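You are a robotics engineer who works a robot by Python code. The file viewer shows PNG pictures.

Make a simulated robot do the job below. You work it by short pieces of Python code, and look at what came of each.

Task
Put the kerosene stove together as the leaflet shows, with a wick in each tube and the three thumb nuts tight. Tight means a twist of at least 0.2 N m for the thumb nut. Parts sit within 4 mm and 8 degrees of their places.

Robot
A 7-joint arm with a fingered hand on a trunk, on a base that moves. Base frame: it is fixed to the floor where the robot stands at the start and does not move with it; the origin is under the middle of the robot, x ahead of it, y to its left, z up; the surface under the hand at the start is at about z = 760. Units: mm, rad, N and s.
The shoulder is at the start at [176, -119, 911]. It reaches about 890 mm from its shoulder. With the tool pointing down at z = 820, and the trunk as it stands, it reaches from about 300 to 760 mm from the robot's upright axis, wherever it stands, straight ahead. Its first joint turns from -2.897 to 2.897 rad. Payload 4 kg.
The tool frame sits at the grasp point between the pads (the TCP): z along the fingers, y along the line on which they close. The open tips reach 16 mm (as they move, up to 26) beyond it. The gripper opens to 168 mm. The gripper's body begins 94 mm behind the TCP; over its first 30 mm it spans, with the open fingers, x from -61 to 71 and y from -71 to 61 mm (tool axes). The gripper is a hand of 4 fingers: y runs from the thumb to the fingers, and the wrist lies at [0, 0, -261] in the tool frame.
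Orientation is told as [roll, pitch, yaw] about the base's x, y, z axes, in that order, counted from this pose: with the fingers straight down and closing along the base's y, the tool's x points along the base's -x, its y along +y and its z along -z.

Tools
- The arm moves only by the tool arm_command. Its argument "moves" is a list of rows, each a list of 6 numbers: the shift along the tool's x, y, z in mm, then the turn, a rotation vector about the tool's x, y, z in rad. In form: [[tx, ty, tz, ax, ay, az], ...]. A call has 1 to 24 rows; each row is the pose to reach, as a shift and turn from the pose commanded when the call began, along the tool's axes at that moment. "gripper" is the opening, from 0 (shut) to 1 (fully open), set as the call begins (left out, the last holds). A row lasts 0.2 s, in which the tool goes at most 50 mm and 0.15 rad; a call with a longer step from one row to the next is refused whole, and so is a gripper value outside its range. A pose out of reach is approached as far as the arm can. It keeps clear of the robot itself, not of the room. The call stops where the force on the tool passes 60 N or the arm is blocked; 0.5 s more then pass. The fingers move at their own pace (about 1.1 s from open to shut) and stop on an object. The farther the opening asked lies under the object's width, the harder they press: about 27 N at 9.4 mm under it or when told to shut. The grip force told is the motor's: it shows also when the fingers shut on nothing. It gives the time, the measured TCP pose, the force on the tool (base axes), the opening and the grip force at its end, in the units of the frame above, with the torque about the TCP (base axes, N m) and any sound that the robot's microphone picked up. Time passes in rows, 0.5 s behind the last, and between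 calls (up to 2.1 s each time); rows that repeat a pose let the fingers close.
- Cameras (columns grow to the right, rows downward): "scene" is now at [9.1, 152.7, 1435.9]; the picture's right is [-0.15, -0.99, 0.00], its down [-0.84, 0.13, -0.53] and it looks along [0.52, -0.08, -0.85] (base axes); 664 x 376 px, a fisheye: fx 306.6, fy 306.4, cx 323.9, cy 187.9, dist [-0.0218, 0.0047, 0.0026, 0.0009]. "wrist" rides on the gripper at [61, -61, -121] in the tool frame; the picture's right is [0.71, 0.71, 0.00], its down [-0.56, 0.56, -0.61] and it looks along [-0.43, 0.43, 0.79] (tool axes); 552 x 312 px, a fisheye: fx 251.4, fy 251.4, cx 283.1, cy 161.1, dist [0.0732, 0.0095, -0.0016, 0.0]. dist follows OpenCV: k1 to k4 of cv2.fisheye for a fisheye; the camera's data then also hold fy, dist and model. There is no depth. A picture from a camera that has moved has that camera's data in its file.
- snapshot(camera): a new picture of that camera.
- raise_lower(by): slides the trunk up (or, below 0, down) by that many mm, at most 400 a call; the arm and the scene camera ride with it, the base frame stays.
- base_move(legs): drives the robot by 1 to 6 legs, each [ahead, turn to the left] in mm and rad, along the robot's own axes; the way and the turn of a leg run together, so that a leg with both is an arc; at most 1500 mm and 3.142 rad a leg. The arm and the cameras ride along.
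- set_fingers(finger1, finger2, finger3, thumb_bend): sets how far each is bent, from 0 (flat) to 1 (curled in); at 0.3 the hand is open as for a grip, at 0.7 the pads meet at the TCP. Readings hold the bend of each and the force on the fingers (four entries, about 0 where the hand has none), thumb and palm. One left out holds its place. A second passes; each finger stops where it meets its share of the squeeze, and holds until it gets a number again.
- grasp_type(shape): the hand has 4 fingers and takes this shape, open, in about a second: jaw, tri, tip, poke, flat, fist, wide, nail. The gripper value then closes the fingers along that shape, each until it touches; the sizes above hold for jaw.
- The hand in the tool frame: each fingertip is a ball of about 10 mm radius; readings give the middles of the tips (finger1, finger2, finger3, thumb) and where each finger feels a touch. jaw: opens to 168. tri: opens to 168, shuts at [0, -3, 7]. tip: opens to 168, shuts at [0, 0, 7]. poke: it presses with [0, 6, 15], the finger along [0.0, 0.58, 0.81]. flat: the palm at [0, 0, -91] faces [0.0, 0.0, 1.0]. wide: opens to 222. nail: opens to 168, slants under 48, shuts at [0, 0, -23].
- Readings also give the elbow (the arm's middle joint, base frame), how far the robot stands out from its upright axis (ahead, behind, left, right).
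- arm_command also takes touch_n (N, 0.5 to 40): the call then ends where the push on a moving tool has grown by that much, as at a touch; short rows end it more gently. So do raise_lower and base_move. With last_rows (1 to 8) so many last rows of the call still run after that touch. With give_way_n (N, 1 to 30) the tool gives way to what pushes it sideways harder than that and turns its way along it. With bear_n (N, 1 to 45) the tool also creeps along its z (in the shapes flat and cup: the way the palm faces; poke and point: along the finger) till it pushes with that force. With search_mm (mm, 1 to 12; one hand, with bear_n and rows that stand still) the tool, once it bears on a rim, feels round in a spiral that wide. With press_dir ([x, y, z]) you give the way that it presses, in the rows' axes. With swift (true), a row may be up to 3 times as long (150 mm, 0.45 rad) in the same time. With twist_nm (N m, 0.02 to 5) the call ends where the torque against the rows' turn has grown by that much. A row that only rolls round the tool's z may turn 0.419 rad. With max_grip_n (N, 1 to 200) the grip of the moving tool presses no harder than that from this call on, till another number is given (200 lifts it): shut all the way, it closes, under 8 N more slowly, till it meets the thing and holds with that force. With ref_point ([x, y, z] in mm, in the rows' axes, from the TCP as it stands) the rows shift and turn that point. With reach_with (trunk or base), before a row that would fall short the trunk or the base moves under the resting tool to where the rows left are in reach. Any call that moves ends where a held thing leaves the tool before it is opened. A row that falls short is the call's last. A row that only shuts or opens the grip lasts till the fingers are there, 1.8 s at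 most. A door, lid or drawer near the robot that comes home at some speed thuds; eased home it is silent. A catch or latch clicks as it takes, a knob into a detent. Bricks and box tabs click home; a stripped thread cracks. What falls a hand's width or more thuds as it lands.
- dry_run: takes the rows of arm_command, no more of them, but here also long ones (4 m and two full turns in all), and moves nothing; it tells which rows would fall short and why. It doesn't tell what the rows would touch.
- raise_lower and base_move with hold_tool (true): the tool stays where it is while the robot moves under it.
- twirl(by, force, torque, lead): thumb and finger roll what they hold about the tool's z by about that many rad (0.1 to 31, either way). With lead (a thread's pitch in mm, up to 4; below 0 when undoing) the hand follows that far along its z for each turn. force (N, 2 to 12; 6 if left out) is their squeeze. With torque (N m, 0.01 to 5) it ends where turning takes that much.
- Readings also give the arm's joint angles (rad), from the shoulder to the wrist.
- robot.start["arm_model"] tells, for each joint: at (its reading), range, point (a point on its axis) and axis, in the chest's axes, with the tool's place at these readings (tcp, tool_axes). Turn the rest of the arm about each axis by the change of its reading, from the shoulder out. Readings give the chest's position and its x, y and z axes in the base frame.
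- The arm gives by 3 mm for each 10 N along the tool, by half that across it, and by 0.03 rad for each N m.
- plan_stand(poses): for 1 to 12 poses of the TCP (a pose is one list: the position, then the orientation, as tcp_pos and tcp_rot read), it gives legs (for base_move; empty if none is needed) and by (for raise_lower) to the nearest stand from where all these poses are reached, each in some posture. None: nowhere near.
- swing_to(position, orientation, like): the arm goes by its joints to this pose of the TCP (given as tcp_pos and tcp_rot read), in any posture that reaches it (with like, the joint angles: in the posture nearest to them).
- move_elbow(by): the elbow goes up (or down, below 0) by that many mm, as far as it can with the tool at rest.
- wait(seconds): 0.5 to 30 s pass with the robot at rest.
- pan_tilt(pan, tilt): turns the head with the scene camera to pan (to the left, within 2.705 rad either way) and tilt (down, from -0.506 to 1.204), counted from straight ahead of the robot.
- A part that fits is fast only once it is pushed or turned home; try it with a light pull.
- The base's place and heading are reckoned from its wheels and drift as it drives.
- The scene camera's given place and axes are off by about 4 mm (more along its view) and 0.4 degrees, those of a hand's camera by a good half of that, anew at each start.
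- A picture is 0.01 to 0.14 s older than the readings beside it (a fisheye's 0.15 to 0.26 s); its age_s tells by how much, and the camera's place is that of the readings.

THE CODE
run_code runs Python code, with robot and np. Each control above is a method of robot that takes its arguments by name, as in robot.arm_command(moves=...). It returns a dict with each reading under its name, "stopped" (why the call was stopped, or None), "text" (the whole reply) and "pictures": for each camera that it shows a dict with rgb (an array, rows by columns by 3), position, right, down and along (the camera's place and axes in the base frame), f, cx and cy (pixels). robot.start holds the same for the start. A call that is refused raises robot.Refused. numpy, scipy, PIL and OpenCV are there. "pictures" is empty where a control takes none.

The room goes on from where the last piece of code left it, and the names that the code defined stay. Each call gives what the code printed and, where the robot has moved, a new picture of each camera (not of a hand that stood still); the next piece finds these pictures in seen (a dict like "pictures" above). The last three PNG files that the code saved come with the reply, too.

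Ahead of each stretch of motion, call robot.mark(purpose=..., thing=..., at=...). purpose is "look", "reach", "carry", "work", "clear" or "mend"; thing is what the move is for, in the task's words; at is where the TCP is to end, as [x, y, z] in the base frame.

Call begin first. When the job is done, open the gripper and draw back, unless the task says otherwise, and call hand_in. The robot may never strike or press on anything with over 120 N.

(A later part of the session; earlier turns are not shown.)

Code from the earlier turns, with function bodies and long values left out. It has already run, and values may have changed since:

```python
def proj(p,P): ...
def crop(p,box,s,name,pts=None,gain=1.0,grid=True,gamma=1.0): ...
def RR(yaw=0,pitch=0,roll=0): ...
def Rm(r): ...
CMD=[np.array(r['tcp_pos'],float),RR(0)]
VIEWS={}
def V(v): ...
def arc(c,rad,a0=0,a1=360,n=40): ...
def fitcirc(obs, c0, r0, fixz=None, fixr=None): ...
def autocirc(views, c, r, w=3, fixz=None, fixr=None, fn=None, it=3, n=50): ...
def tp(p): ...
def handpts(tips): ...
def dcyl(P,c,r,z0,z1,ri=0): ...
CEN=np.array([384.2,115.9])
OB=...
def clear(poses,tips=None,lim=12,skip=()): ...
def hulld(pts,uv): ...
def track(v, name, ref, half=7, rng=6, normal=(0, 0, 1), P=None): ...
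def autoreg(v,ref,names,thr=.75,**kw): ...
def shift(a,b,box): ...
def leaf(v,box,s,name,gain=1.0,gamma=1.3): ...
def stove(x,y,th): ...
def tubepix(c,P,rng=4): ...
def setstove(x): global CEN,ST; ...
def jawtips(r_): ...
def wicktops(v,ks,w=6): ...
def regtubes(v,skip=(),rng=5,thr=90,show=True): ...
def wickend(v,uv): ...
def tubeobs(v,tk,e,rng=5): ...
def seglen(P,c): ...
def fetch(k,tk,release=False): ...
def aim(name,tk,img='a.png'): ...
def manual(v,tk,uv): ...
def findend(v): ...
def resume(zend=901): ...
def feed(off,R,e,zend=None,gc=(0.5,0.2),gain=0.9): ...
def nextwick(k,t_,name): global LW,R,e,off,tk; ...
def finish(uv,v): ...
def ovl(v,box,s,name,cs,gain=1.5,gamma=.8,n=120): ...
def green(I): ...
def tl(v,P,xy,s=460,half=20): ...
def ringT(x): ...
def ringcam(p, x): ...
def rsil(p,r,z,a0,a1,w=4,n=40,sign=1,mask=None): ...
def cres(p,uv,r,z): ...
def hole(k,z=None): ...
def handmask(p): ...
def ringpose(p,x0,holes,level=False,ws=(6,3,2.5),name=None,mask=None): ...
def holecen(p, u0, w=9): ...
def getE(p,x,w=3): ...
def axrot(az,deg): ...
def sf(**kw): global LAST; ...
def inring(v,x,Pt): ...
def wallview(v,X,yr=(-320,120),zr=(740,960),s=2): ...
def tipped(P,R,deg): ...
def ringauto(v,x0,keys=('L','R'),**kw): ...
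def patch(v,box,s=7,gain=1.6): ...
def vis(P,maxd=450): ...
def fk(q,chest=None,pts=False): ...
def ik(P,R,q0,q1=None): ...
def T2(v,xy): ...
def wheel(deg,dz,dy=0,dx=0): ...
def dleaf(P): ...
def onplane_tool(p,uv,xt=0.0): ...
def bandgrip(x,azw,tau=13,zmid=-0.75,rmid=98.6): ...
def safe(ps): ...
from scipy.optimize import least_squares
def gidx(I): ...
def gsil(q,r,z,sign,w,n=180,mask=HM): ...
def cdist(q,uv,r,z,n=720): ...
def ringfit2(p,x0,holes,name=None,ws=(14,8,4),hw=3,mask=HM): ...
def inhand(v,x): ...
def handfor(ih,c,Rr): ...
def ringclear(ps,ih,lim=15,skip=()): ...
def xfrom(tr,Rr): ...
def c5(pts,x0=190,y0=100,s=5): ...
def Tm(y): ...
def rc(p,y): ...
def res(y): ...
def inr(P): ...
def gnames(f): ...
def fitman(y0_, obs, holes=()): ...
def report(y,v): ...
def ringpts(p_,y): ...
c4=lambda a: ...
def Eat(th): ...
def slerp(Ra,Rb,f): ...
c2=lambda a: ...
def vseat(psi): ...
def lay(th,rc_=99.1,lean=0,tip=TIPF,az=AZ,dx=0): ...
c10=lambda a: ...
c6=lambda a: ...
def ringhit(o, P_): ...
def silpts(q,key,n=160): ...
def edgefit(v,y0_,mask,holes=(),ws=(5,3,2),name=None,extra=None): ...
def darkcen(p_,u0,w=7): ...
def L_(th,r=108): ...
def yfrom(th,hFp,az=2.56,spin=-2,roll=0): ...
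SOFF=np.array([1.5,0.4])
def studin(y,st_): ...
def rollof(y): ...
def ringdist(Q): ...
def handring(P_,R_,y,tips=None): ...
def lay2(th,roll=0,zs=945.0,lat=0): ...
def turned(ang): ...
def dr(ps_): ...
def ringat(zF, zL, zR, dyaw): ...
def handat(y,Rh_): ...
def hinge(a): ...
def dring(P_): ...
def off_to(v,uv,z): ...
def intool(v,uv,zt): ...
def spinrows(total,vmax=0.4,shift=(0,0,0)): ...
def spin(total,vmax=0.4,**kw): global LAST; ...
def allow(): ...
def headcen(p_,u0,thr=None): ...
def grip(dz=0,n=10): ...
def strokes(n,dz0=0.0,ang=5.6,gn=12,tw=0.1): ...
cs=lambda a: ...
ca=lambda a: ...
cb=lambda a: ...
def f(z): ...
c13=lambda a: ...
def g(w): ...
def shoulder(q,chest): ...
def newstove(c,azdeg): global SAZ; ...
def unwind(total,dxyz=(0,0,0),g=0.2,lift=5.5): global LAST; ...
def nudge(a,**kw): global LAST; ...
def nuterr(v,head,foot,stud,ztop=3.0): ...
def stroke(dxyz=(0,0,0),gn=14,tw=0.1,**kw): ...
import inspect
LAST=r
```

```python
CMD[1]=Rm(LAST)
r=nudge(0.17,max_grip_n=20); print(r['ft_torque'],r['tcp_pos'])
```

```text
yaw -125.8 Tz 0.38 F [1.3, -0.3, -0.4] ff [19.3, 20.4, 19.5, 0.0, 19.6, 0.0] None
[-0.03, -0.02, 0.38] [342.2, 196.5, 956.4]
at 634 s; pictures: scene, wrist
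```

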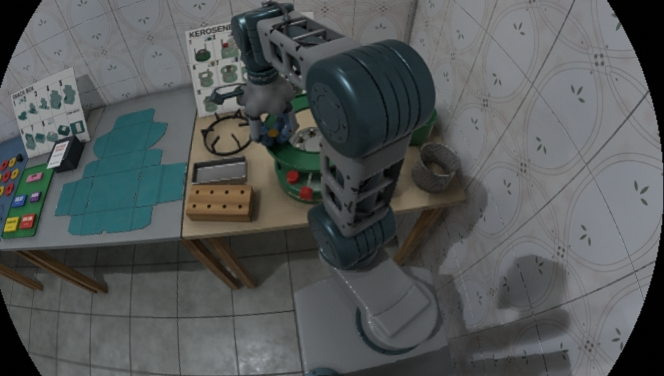

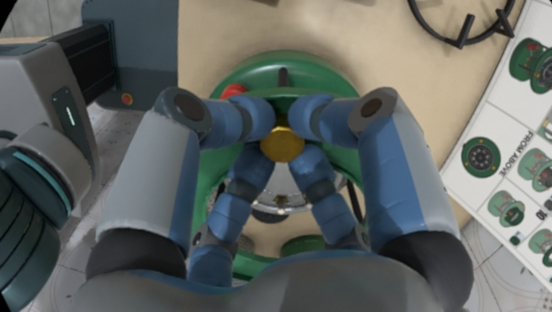

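```python
print(list(VIEWS.keys()))
import os,glob
print(sorted(glob.glob('*.png'))[:80])
# which wrist views see the leaflet's middle best
Lc=np.array([700,250,800.])
sc=[]
for k,p in VIEWS.items():
    if k[0]!='W': continue
    try:
        uv=proj(p,Lc); d=np.linalg.norm(p['position']-Lc)
        if 60<uv[0]<490 and 30<uv[1]<280: sc.append((round(d),k,np.round(uv).tolist()))
    except Exception as e: pass
print(sorted(sc)[:25])
```

```text
['S0', 'W0', 'W1', 'W3', 'S3', 'W4', 'S4', 'W5', 'S5', 'W6', 'S6', 'W7', 'W8', 'S8', 'W9', 'W10', 'W11', 'W12', 'W13', 'W14', 'S14', 'W15', 'W16', 'W17', 'S17', 'W18', 'S18', 'W19', 'S19', 'W20', 'W21', 'W22', 'S22', 'W23', 'W24', 'W25', 'S25', 'W26', 'S26', 'W27', 'S27', 'W28', 'S28', 'W29', 'S29', 'W30', 'W31', 'W32', 'S32', 'W33', 'W34', 'S34', 'W35', 'S35', 'W36', 'W37', 'W38', 'S38', 'W39', 'W40', 'W41', 'S41', 'W42', 'W43', 'W44', 'W45', 'W46', 'W47', 'W48', 'W49', 'S49', 'W50', 'W51', 'W52', 'W53', 'S53', 'W54', 'W55', 'W56', 'W57', 'W58', 'W59', 'W60', 'W61', 'W62', 'W63', 'S63', 'W64', 'W65', 'W66', 'W67', 'W68', 'W69', 'S69', 'W70', 'S70', 'W71', 'W72', 'W73', 'S73', 'W74', 'S74', 'W75', 'W76', 'W77', 'W78', 'W79', 'W80', 'S80', 'W81', 'W82', 'W83', 'W84', 'W85', 'S85', 'W86', 'S86', 'W87', 'S87', 'W88', 'S88', 'W89', 'S89', 'W90', 'W91', 'W92', 'W93', 'W94', 'W95', 'S95', 'W96', 'S96', 'W97', 'S97', 'W98', 'S98', 'W99', 'S99', 'W100', 'S100', 'W101', 'S101', 'W102', 'S102', 'W103', 'S103', 'W104', 'S104', 'W105', 'S105', 'W106', 'S106', 'W107', 'W108', 'S108', 'W109', 'S109', 'W110', 'W111', 'W112', 'W113', 'W114', 'W115', 'S115', 'W116', 'W117', 'W118', 'W119', 'W120', 'W121', 'S121', 'W122', 'S122', 'W123', 'W124', 'S124', 'W125', 'W126', 'S126', 'W127', 'W128', 'W129', 'W130', 'S130', 'W131', 'S131', 'W132']
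['S101.png', 'S104.png', 'S98.png', 'W10.png', 'W11.png', 'W12.png', 'a.png', 'b.png', 'c.png', 'r87.png', 'r88.png', 'r89.png', 'r90.png', 'r91.png', 'r92.png', 'r93.png', 's87.png', 'w87.png']
[(247, 'W130', [427.0, 206.0]), (253, 'W110', [204.0, 271.0]), (265, 'W109', [206.0, 244.0]), (372, 'W116', [94.0, 36.0]), (387, 'W113', [101.0, 71.0]), (393, 'W119', [114.0, 117.0]), (395, 'W112', [106.0, 68.0]), (399, 'W117', [124.0, 132.0]), (405, 'W111', [106.0, 60.0]), (407, 'W115', [130.0, 137.0]), (408, 'W40', [130.0, 211.0]), (423, 'W121', [379.0, 197.0]), (435, 'W41', [141.0, 191.0]), (453, 'W123', [130.0, 180.0]), (458, 'W44', [104.0, 127.0]), (461, 'W39', [149.0, 173.0]), (468, 'W122', [135.0, 172.0]), (476, 'W38', [153.0, 168.0]), (488, 'W47', [177.0, 194.0]), (501, 'W46', [71.0, 123.0]), (507, 'W100', [399.0, 74.0]), (507, 'W99', [399.0, 74.0]), (513, 'W3', [352.0, 257.0]), (513, 'W4', [352.0, 257.0]), (520, 'W49', [351.0, 217.0])]
at 634 s; pictures: none, as the robot has not moved
```

```python
crop(V('S0'),(180,5,330,125),7,'a.png',grid=False)
crop(V('W121'),(300,90,552,312),4,'b.png',grid=False)
crop(V('W130'),(380,0,552,312),4,'c.png',grid=False)
```

```text
at 634 s; pictures: a.png, b.png, c.png
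```

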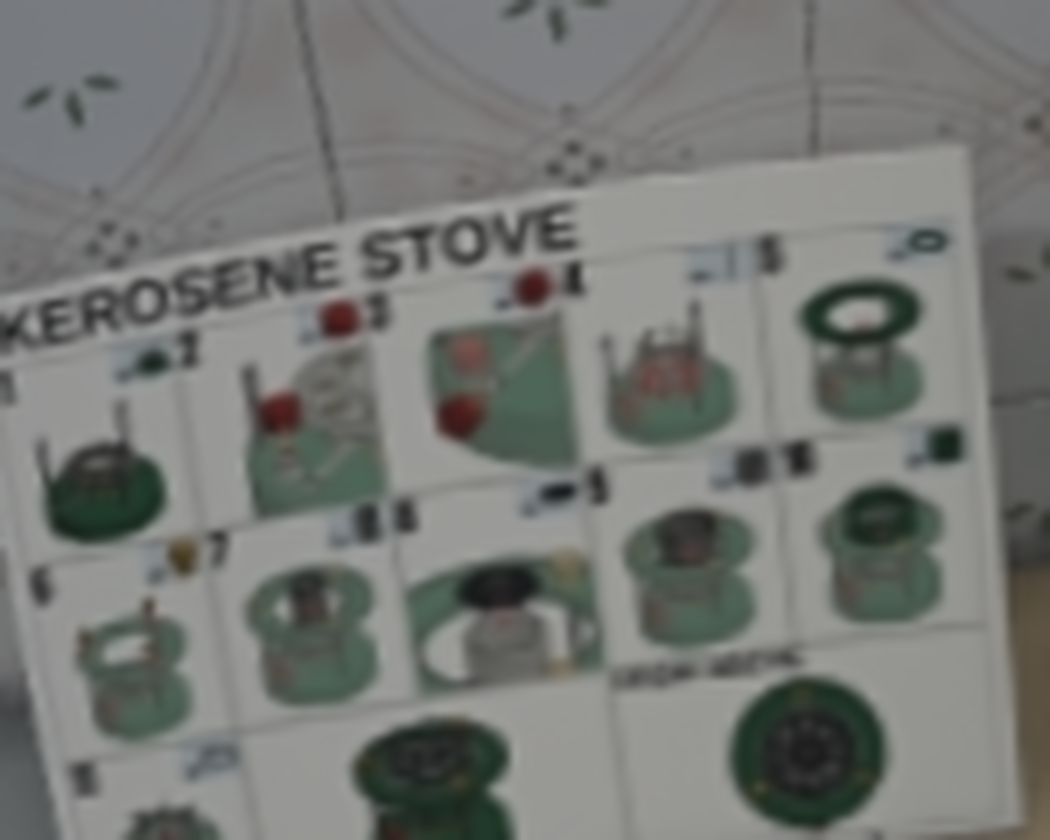

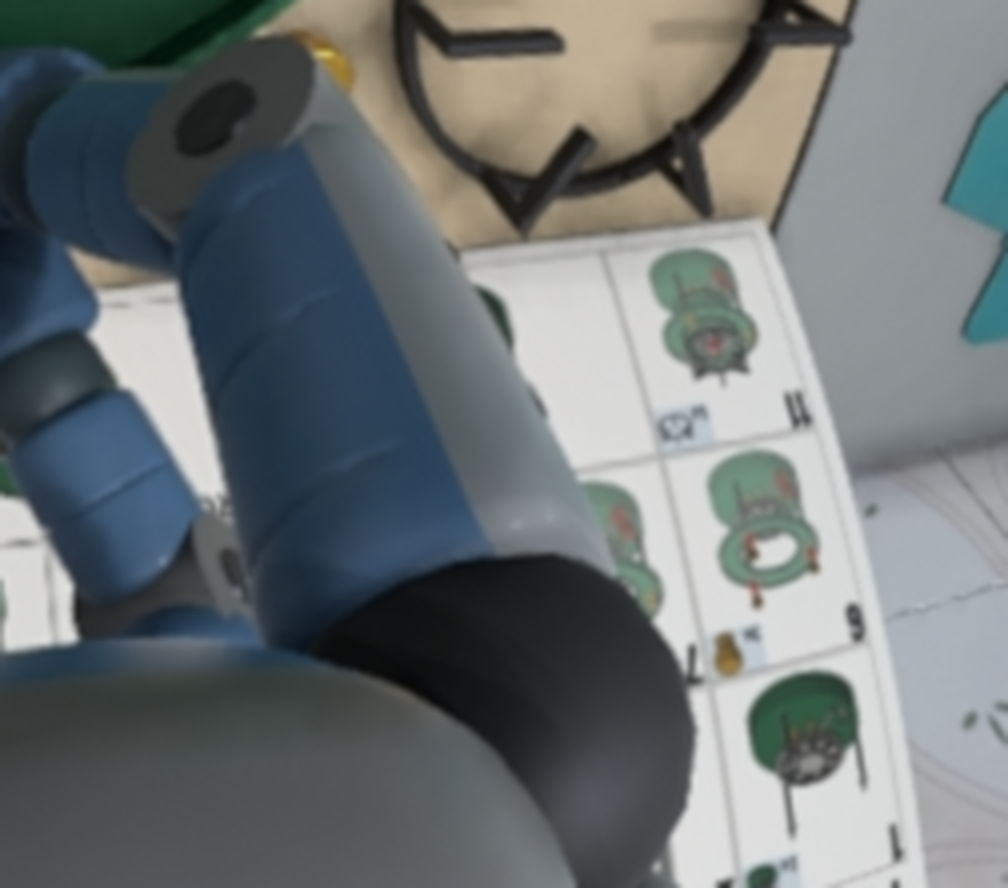

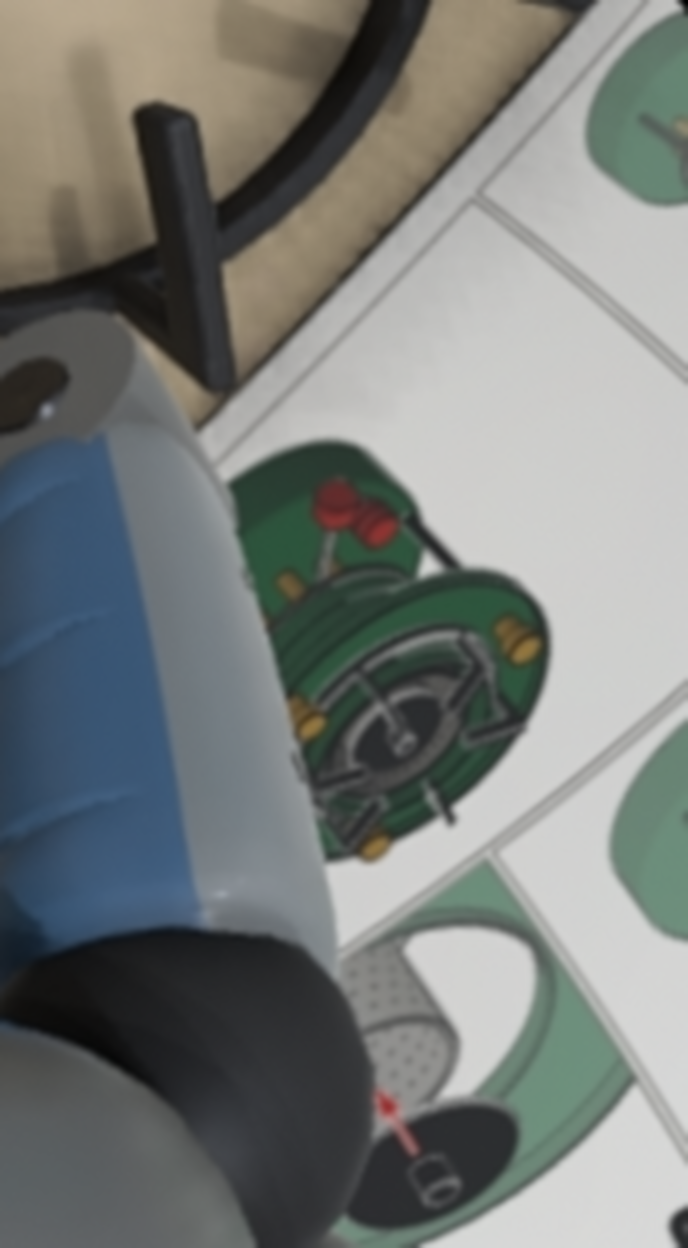

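```python
crop(V('S130'),(355,85,475,205),8,'a.png',gain=1.5,gamma=0.9)
crop(V('S121'),(355,85,475,205),8,'b.png',gain=1.5,gamma=0.9)
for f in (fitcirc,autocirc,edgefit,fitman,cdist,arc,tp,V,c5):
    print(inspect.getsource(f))
for nm,P_ in (('in',[277,-62,845]),('out',[310,-215,845]),('cas',[478,-214,858])):
    sc=[]
    for k,p in VIEWS.items():
        if k[0]!='W': continue
        uv=proj(p,np.array(P_,float)); d=np.linalg.norm(p['position']-P_)
        if 30<uv[0]<520 and 20<uv[1]<290 and (uv[1]<90 or uv[0]<100 or uv[0]>450 or 190<uv[0]<370 and uv[1]<250): sc.append((round(d),k,np.round(uv).tolist()))
    print(nm,sorted(sc)[:14])
```

```text
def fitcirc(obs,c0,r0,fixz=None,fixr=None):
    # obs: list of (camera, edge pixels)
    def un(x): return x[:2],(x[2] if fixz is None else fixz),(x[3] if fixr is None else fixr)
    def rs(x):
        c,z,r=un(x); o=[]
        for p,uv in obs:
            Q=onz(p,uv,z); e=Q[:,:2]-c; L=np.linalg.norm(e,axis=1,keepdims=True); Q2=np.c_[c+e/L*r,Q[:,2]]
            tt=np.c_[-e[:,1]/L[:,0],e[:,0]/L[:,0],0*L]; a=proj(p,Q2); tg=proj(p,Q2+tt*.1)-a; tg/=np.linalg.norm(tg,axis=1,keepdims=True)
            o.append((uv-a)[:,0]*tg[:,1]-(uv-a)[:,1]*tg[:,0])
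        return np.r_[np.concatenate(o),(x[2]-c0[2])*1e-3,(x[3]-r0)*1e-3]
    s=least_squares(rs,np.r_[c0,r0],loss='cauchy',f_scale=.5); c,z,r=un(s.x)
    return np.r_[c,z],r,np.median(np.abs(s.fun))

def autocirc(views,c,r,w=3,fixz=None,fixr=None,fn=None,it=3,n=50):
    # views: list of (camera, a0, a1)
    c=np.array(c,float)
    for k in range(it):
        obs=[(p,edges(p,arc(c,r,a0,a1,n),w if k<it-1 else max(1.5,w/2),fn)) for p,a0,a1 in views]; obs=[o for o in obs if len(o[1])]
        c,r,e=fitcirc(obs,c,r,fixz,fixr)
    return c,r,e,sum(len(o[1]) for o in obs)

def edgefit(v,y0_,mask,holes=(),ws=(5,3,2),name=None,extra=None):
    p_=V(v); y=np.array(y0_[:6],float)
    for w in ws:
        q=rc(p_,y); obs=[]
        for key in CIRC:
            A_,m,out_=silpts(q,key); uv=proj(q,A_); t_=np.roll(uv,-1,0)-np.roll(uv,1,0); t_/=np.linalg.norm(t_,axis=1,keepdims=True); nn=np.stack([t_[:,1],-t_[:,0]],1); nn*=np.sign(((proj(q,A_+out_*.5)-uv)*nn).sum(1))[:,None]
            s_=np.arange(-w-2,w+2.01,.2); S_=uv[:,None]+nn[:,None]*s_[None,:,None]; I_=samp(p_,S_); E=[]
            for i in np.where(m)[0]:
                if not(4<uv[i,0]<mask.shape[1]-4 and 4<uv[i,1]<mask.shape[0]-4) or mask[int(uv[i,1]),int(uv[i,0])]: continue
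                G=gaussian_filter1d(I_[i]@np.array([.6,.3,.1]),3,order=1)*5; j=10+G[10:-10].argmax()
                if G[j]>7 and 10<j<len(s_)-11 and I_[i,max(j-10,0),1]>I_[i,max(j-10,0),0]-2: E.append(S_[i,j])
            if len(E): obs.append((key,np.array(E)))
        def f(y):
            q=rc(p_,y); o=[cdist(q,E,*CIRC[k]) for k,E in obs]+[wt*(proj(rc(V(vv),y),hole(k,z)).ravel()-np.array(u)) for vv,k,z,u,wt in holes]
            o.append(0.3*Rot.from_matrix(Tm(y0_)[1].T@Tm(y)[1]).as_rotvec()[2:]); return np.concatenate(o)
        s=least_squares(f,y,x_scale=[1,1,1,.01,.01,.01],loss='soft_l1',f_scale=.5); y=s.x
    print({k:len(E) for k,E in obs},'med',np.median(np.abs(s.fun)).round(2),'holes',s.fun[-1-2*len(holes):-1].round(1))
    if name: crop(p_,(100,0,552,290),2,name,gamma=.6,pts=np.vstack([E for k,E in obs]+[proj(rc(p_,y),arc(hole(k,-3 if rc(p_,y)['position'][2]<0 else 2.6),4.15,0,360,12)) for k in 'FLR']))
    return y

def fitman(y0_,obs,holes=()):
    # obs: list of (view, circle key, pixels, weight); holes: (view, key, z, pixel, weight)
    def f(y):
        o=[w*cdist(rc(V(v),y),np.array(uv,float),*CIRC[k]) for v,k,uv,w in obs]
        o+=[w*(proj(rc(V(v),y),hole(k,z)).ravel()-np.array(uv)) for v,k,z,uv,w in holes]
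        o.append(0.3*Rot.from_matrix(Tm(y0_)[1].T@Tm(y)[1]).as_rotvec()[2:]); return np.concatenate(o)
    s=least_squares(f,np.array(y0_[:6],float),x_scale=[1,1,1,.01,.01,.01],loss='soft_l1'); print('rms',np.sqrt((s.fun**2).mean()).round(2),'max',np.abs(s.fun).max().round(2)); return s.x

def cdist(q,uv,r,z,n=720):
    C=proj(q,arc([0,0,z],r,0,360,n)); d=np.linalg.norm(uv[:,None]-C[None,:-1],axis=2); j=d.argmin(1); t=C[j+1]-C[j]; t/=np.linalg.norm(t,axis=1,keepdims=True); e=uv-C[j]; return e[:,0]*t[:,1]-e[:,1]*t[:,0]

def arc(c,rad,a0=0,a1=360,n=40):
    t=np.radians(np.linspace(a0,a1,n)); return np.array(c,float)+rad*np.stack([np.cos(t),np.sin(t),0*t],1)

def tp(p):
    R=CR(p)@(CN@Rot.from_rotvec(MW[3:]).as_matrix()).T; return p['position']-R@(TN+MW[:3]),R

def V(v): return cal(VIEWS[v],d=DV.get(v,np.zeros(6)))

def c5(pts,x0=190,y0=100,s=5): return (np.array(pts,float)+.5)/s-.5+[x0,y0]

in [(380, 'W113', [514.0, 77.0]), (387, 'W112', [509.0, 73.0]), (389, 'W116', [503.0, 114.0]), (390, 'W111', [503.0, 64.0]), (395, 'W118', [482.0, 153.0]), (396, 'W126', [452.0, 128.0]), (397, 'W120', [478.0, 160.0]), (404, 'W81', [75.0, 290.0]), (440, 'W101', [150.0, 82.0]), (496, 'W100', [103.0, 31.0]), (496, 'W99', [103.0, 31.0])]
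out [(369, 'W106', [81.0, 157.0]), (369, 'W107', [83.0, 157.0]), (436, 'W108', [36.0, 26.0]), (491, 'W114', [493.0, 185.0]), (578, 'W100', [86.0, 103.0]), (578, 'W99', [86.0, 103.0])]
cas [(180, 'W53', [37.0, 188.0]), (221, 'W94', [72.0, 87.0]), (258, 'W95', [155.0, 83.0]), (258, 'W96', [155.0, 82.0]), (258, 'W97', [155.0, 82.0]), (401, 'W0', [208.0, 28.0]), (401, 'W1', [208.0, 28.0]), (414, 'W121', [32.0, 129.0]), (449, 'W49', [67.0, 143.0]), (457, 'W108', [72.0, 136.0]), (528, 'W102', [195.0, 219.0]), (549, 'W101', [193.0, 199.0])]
at 634 s; pictures: a.png, b.png
```

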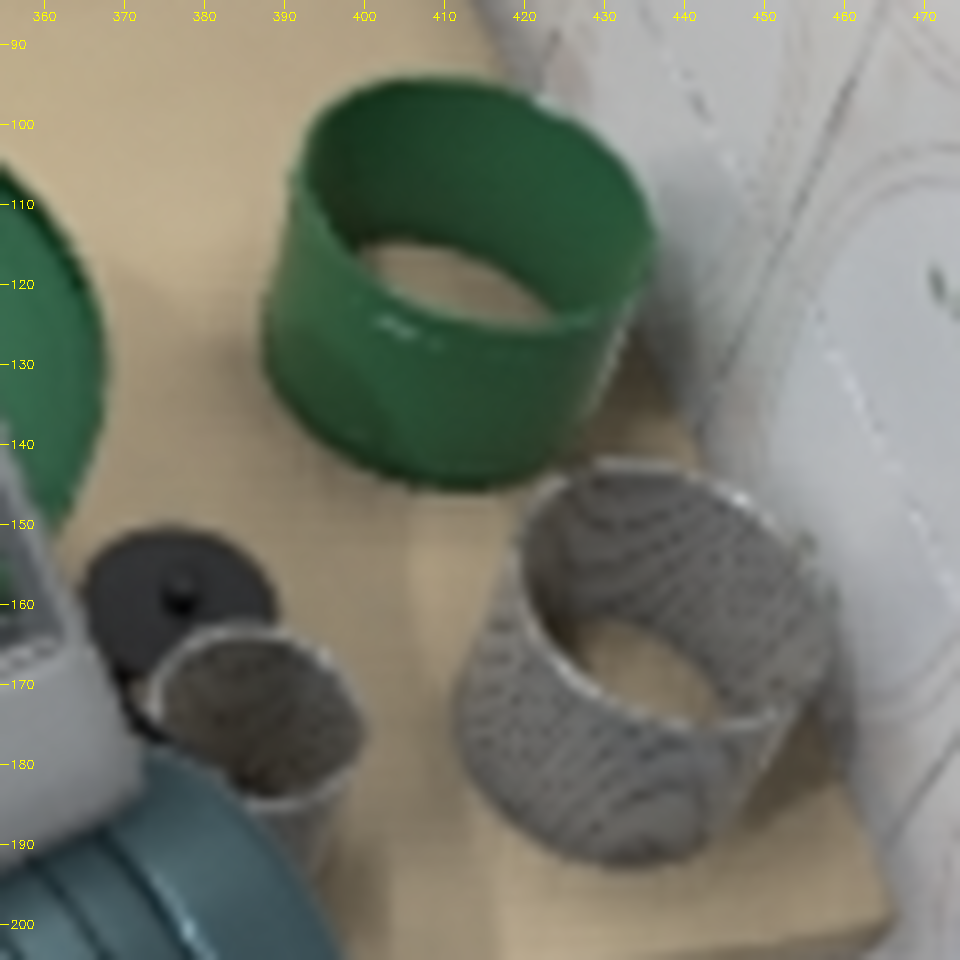

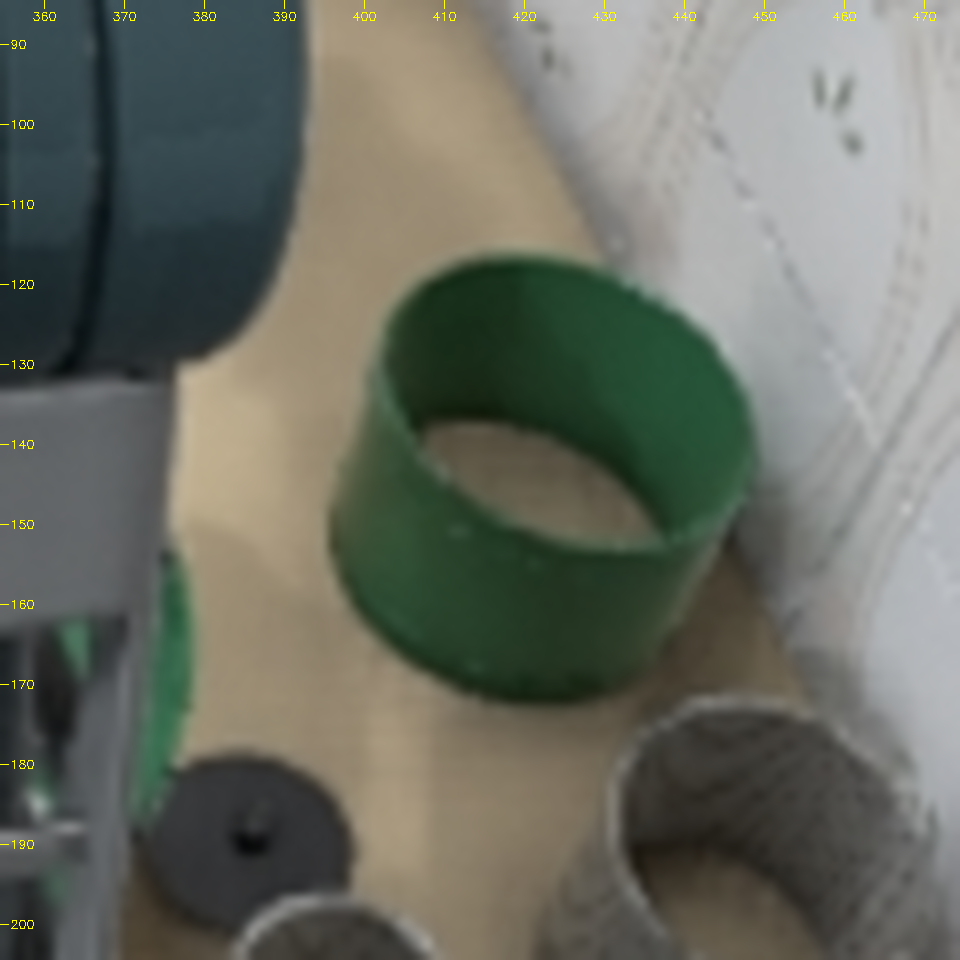

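```python
def fitcyl(obs,x0):
    # obs: (view, pixels, 'top'/'bot', radial offset); x = cx,cy,r,ztop
    def f(x):
        o=[]
        for v,uv,w,dr_ in obs:
            p=V(v); uv=np.array(uv,float)-(SOFF if v[0]=='S' else 0)
            C=proj(p,arc([x[0],x[1],x[3] if w=='top' else 760.5],x[2]+dr_,0,360,720)); d=np.linalg.norm(uv[:,None]-C[None,:-1],axis=2); j=d.argmin(1); t=C[j+1]-C[j]; t/=np.linalg.norm(t,axis=1,keepdims=True); e=uv-C[j]; o.append(e[:,0]*t[:,1]-e[:,1]*t[:,0])
        return np.concatenate(o)
    s=least_squares(f,np.array(x0,float),loss='soft_l1',f_scale=.5); print(s.x.round(1),'rms',np.sqrt((s.fun**2).mean()).round(2)); return s.x
K=lambda p:c5(p,355,85,8)
OSo=[('S130',K([(600,463),(680,472),(740,498),(800,555),(835,630),(822,680),(780,712),(720,724),(660,715),(590,688),(540,635),(516,570),(525,515),(555,480)]),'top',0),('S130',K([(455,705),(470,770),(520,825),(580,860),(640,867),(695,853)]),'bot',1),('S130',K([(590,617),(640,622),(690,655),(725,705)]),'bot',-1)]
OS=fitcyl(OSo,[310,-215,55,850])
CSo=[('S130',K([(430,76),(520,92),(590,130),(640,190),(657,240),(365,88)]),'top',1),('S130',K([(635,295),(560,322),(480,318),(400,295),(330,240),(297,180)]),'top',0),('S130',K([(263,330),(285,400),(340,455),(410,485),(470,490),(530,475)]),'bot',1),('S130',K([(370,242),(420,240),(480,255),(535,290)]),'bot',-1)]
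CS=fitcyl(CSo,[478,-214,68,858])
CSo2=[('S121',K([(520,254),(600,270),(680,315),(740,385),(759,450),(440,275)]),'top',1),('S121',K([(730,510),(660,545),(580,548),(490,520),(410,440),(378,370)]),'top',0),('S121',K([(329,520),(350,590),(410,660),(480,695),(550,704),(620,690)]),'bot',1),('S121',K([(440,422),(500,421),(570,445),(640,500)]),'bot',-1)]
fitcyl(CSo2,[478,-214,68,858])
crop(V('S121'),(365,165,485,255),8,'a.png',gain=1.5,gamma=0.9)
crop(V('W126'),(410,80,530,180),8,'b.png',gain=1.3,gamma=0.9)
crop(V('W101'),(90,30,230,240),5,'c.png',gain=1.3,gamma=0.9)
```

```text
[ 302.9 -222.8   56.2  846. ] rms 0.44
[ 487.6 -213.1   68.7  850.7] rms 0.34
[ 486.7 -212.8   68.9  850.2] rms 0.25
at 634 s; pictures: a.png, b.png, c.png
```

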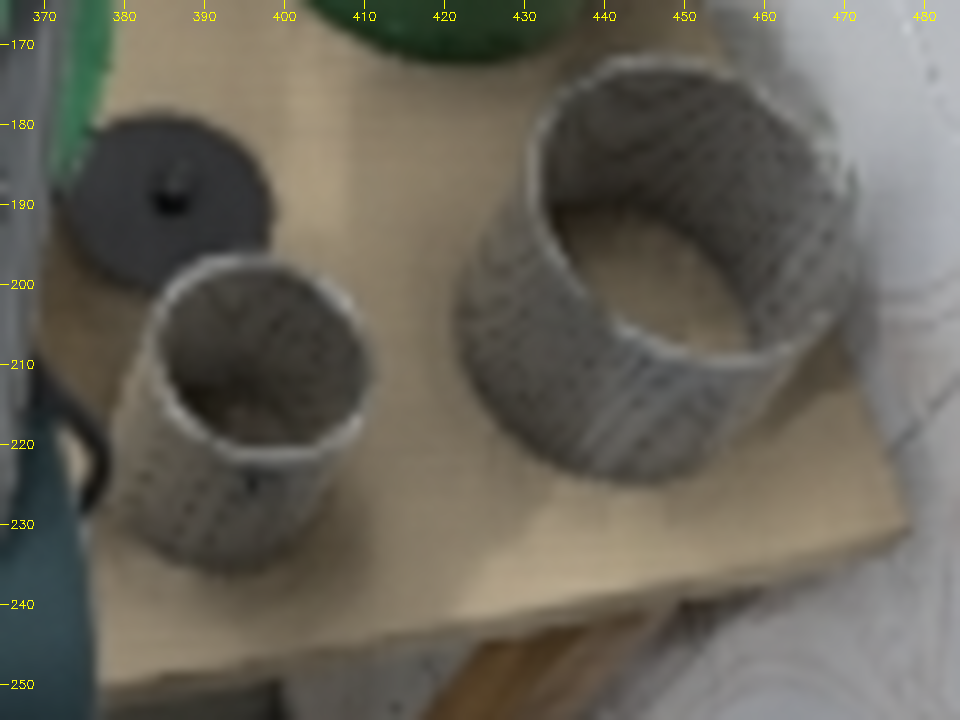

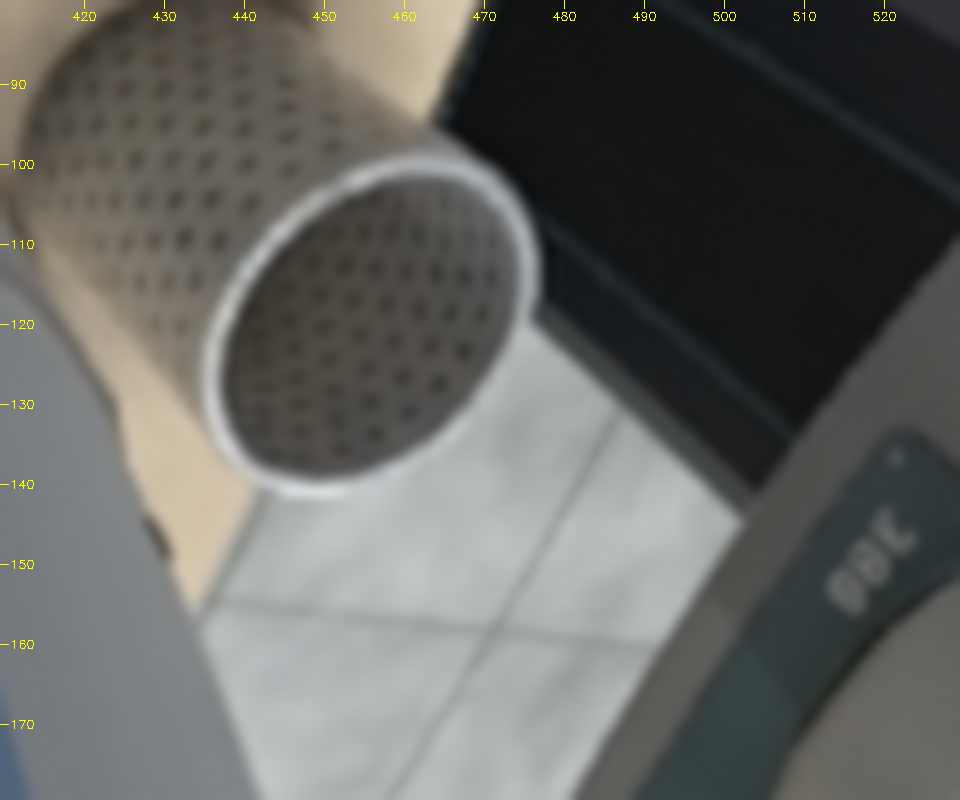

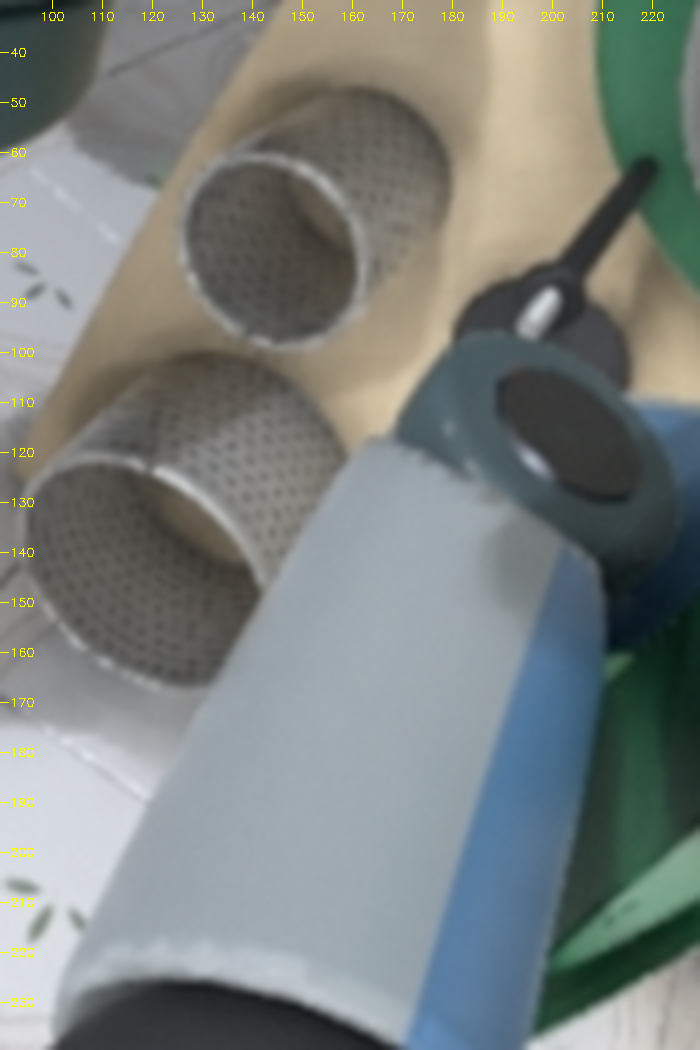

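```python
K2=lambda p:c5(p,365,165,8); K3=lambda p:c5(p,410,80,8); K4=lambda p:c5(p,90,30,5)
I1=[('S121',K2([(245,260),(300,272),(350,315),(368,375),(345,432),(270,457),(205,440),(165,400),(152,340),(185,280)]),'top',0),('S121',K2([(115,500),(160,555),(230,573),(290,552)]),'bot',1)]
I2=[('W126',K3([(420,163),(490,180),(530,250),(510,350),(440,440),(320,490),(240,460),(212,380),(245,275),(330,195)]),'top',0),('W126',K3([(15,165),(40,80),(95,20)]),'bot',1)]
I3=[('W101',K4([(265,157),(320,175),(355,220),(360,280),(335,328),(280,345),(215,310),(184,240),(205,180)]),'top',0),('W101',K4([(350,88),(405,103),(440,140),(451,185)]),'bot',1)]
I4=[('S130',K([(230,628),(290,638),(340,680),(364,730),(345,780),(290,803),(152,700),(180,650)]),'top',0)]
for o in (I1,I2,I3,I1+I4,I1+I2+I3+I4): IS=fitcyl(o,[277,-62,33,845])
O2=[('S121',K2([(660,62),(740,80),(820,140),(853,240),(830,320),(760,360),(690,358),(615,325),(555,250),(535,170),(570,95)]),'top',0),('S121',K2([(457,320),(480,390),(550,460),(640,484),(700,465)]),'bot',1),('S121',K2([(600,203),(670,218),(730,275)]),'bot',-1)]
O3=[('W101',K4([(85,458),(150,468),(215,510),(260,580),(180,688),(110,665),(50,610),(24,535),(40,480)]),'top',0),('W101',K4([(200,351),(265,368),(320,410),(343,450)]),'bot',1)]
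for o in (O2,O3,OSo+O2+O3): OS=fitcyl(o,[303,-222,56,846])
sc=[]
for k,p in VIEWS.items():
    if k[0]=='W' and int(k[1:])>=124: sc.append((k,np.round(proj(p,np.r_[CEN,866])).tolist()))
print(sc)
print([ (k,np.round(proj(VIEWS[k],np.r_[379,125,866])).tolist(),round(np.linalg.norm(VIEWS[k]['position']-[379,125,866]))) for k in VIEWS if k[0]=='W' and 20<int(k[1:])<50])
```

```text
[275.  -66.6  33.1 839.9] rms 0.38
[270.7 -70.4  33.2 843.1] rms 0.17
[270.1 -68.8  32.8 840.7] rms 0.34
[275.1 -66.6  33.3 840.1] rms 0.36
[271.4 -68.2  32.8 842.6] rms 0.92
[ 302.4 -223.4   56.   844.5] rms 0.27
[ 296.3 -223.7   55.   846.9] rms 0.19
[ 300.9 -222.7   55.9  847.4] rms 0.71
[('W124', [540.0, 291.0]), ('W125', [548.0, 309.0]), ('W126', [367.0, 215.0]), ('W127', [196.0, 110.0]), ('W128', [191.0, 120.0]), ('W129', [188.0, 121.0]), ('W130', [-27.0, 197.0]), ('W131', [313.0, -20.0]), ('W132', [314.0, -22.0])]
[('W21', [637.0, 211.0], 231), ('W22', [178.0, 260.0], 244), ('W23', [185.0, 262.0], 233), ('W24', [186.0, 260.0], 225), ('W25', [194.0, 258.0], 216), ('W26', [198.0, 253.0], 210), ('W27', [201.0, 252.0], 210), ('W28', [199.0, 251.0], 210), ('W29', [197.0, 252.0], 209), ('W30', [198.0, 251.0], 209), ('W31', [196.0, 252.0], 214), ('W32', [202.0, 246.0], 201), ('W33', [163.0, 256.0], 235), ('W34', [172.0, 250.0], 220), ('W35', [187.0, 52.0], 279), ('W36', [76.0, -65.0], 216), ('W37', [40.0, -77.0], 194), ('W38', [329.0, 54.0], 267), ('W39', [334.0, 54.0], 249), ('W40', [363.0, 89.0], 170), ('W41', [347.0, 71.0], 211), ('W42', [336.0, 92.0], 272), ('W43', [308.0, 117.0], 276), ('W44', [330.0, 110.0], 277), ('W45', [259.0, 105.0], 272), ('W46', [257.0, 69.0], 257), ('W47', [287.0, 34.0], 248), ('W48', [255.0, 64.0], 257), ('W49', [295.0, 61.0], 260)]
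at 634 s; pictures: none, as the robot has not moved
```

```python
crop(V('W39'),(245,0,425,130),6,'a.png',gain=1.0,gamma=0.9)
crop(V('W35'),(105,0,265,120),6,'b.png',gain=1.0,gamma=0.9)
crop(V('W131'),(220,0,400,90),6,'c.png',gain=1.0,gamma=0.9)
```

```text
at 634 s; pictures: a.png, b.png, c.png
```

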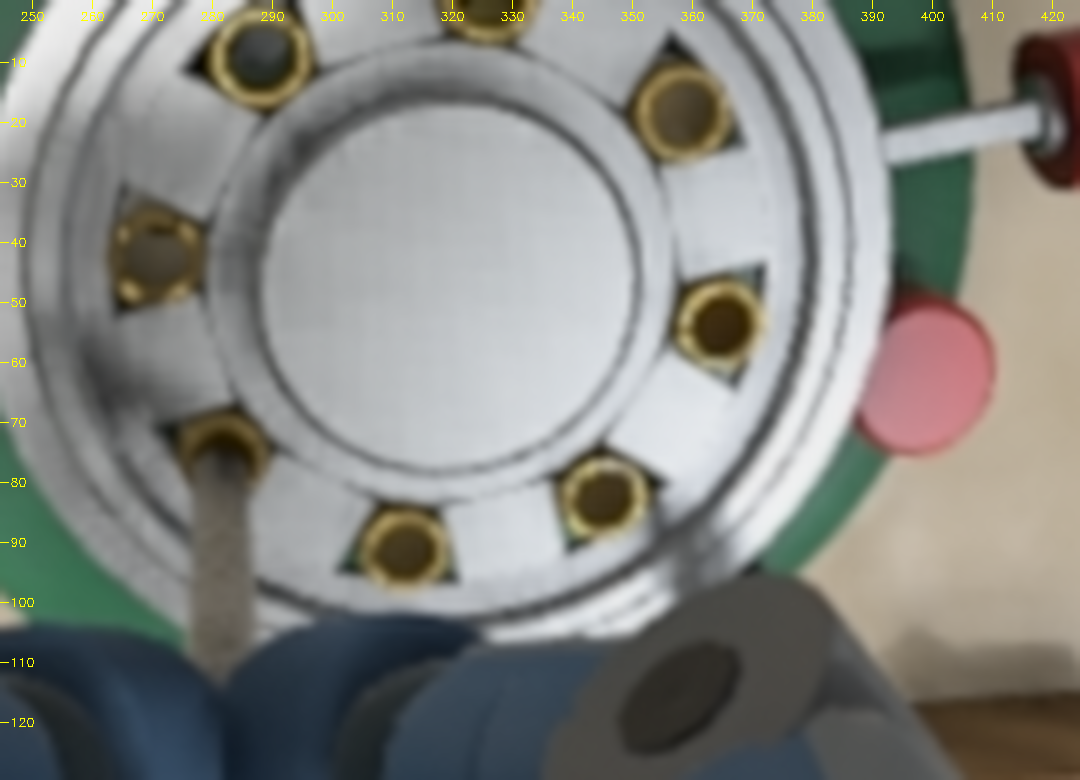

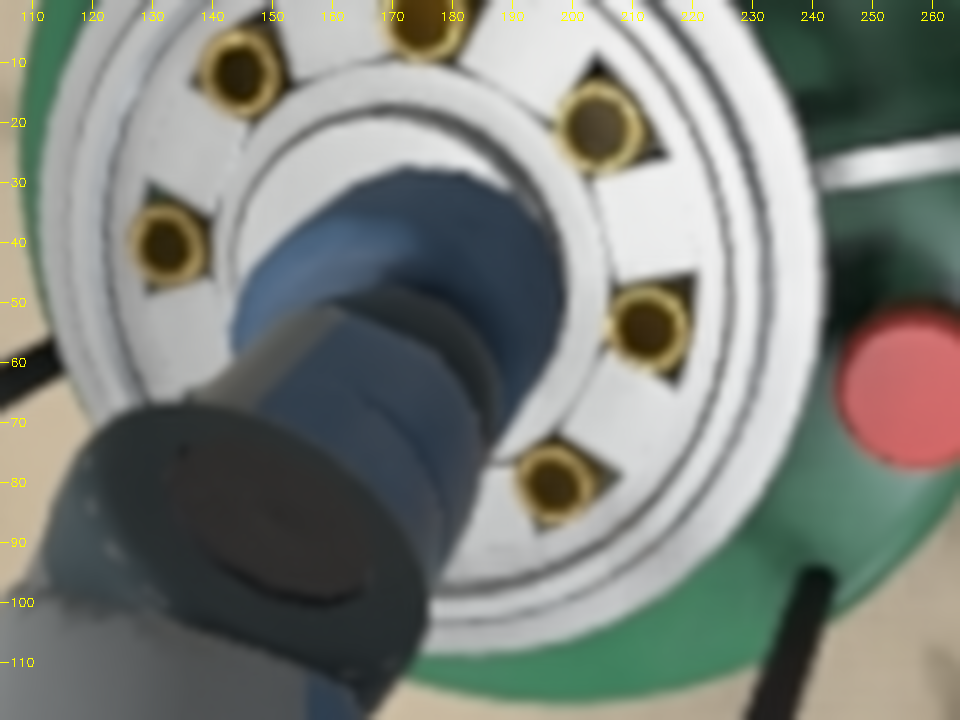

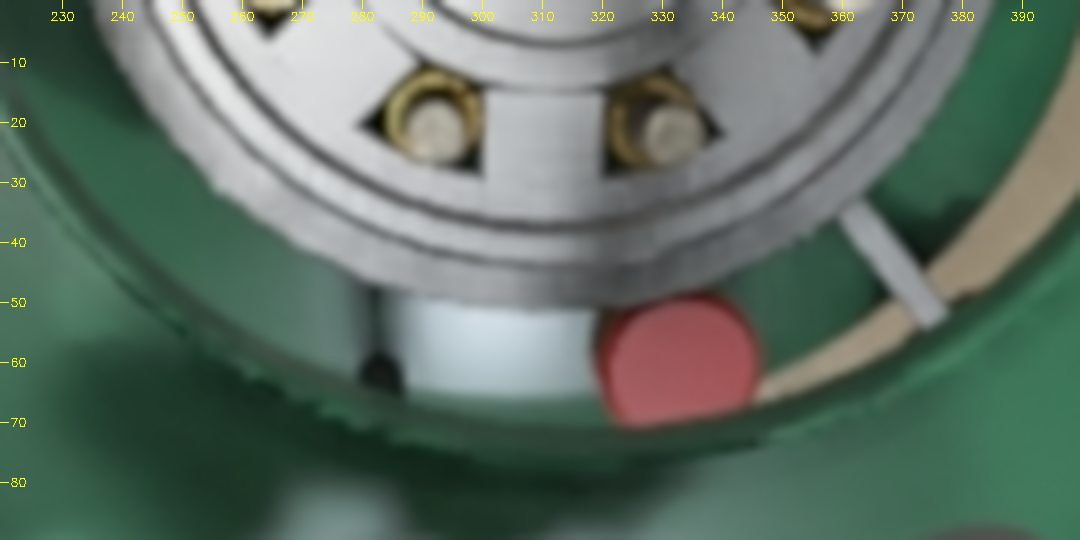

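```python
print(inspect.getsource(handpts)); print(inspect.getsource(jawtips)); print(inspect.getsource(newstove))
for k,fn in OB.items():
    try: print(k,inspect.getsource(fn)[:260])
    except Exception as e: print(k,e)
for h in handpts(jawtips(50)): 
    if not h[2].startswith(('f2','f3','th')): print(np.round(h[0]),h[1],h[2])
```

```text
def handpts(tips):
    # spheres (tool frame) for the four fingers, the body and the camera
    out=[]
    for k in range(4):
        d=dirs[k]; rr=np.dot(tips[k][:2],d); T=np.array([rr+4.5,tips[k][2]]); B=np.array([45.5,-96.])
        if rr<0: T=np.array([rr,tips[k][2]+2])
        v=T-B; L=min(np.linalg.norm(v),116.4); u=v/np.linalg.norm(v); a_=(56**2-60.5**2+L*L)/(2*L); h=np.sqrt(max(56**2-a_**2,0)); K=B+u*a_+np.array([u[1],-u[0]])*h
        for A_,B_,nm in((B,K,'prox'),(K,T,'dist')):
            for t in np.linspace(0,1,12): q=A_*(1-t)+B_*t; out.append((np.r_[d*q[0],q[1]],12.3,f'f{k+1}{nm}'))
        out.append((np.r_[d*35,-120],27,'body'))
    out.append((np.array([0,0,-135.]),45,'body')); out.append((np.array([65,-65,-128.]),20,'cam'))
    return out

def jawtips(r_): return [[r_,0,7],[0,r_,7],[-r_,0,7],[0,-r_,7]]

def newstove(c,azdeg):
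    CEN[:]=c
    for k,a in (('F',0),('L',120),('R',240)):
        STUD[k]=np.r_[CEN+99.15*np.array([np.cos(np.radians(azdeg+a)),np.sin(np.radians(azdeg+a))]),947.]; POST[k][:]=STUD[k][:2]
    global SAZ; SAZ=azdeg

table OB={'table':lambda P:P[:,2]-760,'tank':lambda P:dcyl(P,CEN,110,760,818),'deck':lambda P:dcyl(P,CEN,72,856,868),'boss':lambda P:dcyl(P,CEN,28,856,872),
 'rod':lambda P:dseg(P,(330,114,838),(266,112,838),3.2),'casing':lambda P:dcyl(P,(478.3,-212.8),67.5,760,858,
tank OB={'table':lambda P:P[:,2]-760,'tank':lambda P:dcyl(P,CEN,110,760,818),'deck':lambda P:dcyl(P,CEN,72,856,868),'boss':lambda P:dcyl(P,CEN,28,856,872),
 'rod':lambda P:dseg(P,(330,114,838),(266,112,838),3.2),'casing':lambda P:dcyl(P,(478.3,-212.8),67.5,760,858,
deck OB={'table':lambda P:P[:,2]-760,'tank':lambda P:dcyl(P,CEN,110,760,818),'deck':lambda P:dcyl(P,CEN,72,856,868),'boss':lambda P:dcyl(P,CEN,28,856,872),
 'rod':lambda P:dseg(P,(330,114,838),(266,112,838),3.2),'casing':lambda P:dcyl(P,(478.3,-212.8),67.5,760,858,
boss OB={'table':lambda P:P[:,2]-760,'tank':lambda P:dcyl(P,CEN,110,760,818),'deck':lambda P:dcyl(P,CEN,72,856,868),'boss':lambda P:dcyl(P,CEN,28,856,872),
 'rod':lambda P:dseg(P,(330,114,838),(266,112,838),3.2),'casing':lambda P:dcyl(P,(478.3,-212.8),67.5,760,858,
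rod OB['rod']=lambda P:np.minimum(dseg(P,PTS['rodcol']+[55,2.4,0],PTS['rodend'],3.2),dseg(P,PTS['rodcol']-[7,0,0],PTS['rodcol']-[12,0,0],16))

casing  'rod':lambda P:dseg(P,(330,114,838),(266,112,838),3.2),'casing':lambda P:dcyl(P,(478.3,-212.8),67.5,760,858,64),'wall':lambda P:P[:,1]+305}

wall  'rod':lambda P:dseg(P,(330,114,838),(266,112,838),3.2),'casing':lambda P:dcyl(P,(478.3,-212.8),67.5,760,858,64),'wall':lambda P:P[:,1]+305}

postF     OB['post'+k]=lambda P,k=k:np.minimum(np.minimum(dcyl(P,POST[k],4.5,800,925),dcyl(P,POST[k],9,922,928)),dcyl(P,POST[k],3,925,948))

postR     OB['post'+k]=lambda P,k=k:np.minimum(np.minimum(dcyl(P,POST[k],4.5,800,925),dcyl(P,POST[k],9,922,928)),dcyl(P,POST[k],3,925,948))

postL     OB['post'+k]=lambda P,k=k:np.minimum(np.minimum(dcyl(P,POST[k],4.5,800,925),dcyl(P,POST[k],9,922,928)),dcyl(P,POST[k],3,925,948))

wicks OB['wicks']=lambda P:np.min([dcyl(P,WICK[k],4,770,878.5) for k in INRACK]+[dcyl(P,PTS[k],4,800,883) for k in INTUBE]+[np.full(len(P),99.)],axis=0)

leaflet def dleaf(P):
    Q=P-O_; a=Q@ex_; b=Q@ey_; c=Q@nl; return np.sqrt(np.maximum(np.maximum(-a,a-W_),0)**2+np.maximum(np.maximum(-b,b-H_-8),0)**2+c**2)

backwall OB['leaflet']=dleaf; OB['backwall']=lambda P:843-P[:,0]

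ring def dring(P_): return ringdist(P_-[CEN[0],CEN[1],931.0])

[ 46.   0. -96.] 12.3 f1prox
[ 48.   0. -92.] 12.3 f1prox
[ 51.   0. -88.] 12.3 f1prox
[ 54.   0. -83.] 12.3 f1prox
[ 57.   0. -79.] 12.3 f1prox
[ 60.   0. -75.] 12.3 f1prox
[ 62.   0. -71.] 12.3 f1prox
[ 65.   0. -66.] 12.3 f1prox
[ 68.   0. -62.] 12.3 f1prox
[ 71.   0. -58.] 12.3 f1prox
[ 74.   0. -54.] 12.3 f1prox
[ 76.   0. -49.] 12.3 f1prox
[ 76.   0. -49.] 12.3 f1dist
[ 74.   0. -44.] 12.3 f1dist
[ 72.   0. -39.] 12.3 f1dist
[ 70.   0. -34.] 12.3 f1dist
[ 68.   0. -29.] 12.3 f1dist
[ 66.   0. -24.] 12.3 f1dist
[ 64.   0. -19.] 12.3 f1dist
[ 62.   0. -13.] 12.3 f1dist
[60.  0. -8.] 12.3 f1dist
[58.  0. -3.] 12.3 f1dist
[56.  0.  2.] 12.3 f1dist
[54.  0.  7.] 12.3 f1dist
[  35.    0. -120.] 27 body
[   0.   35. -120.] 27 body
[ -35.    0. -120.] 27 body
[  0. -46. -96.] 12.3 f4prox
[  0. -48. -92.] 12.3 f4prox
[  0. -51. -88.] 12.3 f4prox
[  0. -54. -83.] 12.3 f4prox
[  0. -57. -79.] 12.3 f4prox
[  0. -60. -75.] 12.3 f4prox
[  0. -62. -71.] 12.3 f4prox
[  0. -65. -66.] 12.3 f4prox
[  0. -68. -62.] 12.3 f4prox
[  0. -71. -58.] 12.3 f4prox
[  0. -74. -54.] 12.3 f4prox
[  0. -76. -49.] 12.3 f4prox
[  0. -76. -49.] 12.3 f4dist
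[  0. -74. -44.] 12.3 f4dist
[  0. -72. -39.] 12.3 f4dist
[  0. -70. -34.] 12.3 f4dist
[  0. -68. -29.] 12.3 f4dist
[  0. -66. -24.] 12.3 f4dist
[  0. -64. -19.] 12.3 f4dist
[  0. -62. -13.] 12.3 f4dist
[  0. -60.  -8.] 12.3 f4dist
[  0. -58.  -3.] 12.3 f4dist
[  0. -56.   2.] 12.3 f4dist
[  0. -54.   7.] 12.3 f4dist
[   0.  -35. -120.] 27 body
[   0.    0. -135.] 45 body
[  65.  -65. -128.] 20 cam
at 634 s; pictures: none, as the robot has not moved
```

```python
newstove([364.3,99.8],-19)
NUT={'F':np.array([458.7,68.]),'L':np.array([343.,197.]),'R':np.array([289.7,33.8])}
cc=np.mean(list(NUT.values()),0); print(cc,[(round(np.linalg.norm(n-cc),1),round(np.degrees(np.arctan2(*(n-cc)[::-1])),1)) for n in NUT.values()])
ISC=np.array([273.,-67.5]); OSC=np.array([301.,-223.]); CSC=np.array([486.,-213.])
for k in 'FLR': OB['nut'+k]=lambda P,k=k:dcyl(P,NUT[k],10.5,925,954)
OB.pop('rod'); OB.pop('wicks')
OB['inner']=lambda P:dcyl(P,ISC,34,760,841,31.5)
OB['outer']=lambda P:dcyl(P,OSC,57,760,846,54.5)
OB['casing']=lambda P:dcyl(P,CSC,70,760,851,67.5)
for yaw in (-84,-74,-64):
  for z in (838,):
    print(yaw,z,clear([(np.r_[ISC,zz],RR(yaw)) for zz in np.arange(z,1000,5)],jawtips(53),lim=30))
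```

```text
[363.8  99.6] [(np.float64(100.0), np.float64(-18.4)), (np.float64(99.6), np.float64(102.1)), (np.float64(99.1), np.float64(-138.4))]
-84 838 {'tank': (26.9, 'f1dist', [273.0, -68.0, 838.0]), 'postR': (13.8, 'f1prox', [273.0, -68.0, 873.0]), 'ring': (-1.9, 'f1prox', [273.0, -68.0, 878.0]), 'nutR': (11.8, 'f1prox', [273.0, -68.0, 878.0]), 'inner': (11.2, 'f3dist', [273.0, -68.0, 848.0]), 'outer': (24.1, 'f3dist', [273.0, -68.0, 838.0])}
-74 838 {'ring': (9.8, 'f1prox', [273.0, -68.0, 878.0]), 'inner': (11.2, 'f2dist', [273.0, -68.0, 848.0]), 'outer': (24.3, 'f3dist', [273.0, -68.0, 838.0]), 'nutR': (23.7, 'f1prox', [273.0, -68.0, 878.0]), 'postR': (25.6, 'f1prox', [273.0, -68.0, 873.0])}
-64 838 {'tank': (27.4, 'f2dist', [273.0, -68.0, 838.0]), 'ring': (-1.1, 'f2prox', [273.0, -68.0, 878.0]), 'inner': (11.2, 'f1dist', [273.0, -68.0, 848.0]), 'outer': (27.9, 'f3dist', [273.0, -68.0, 838.0])}
at 634 s; pictures: none, as the robot has not moved
```

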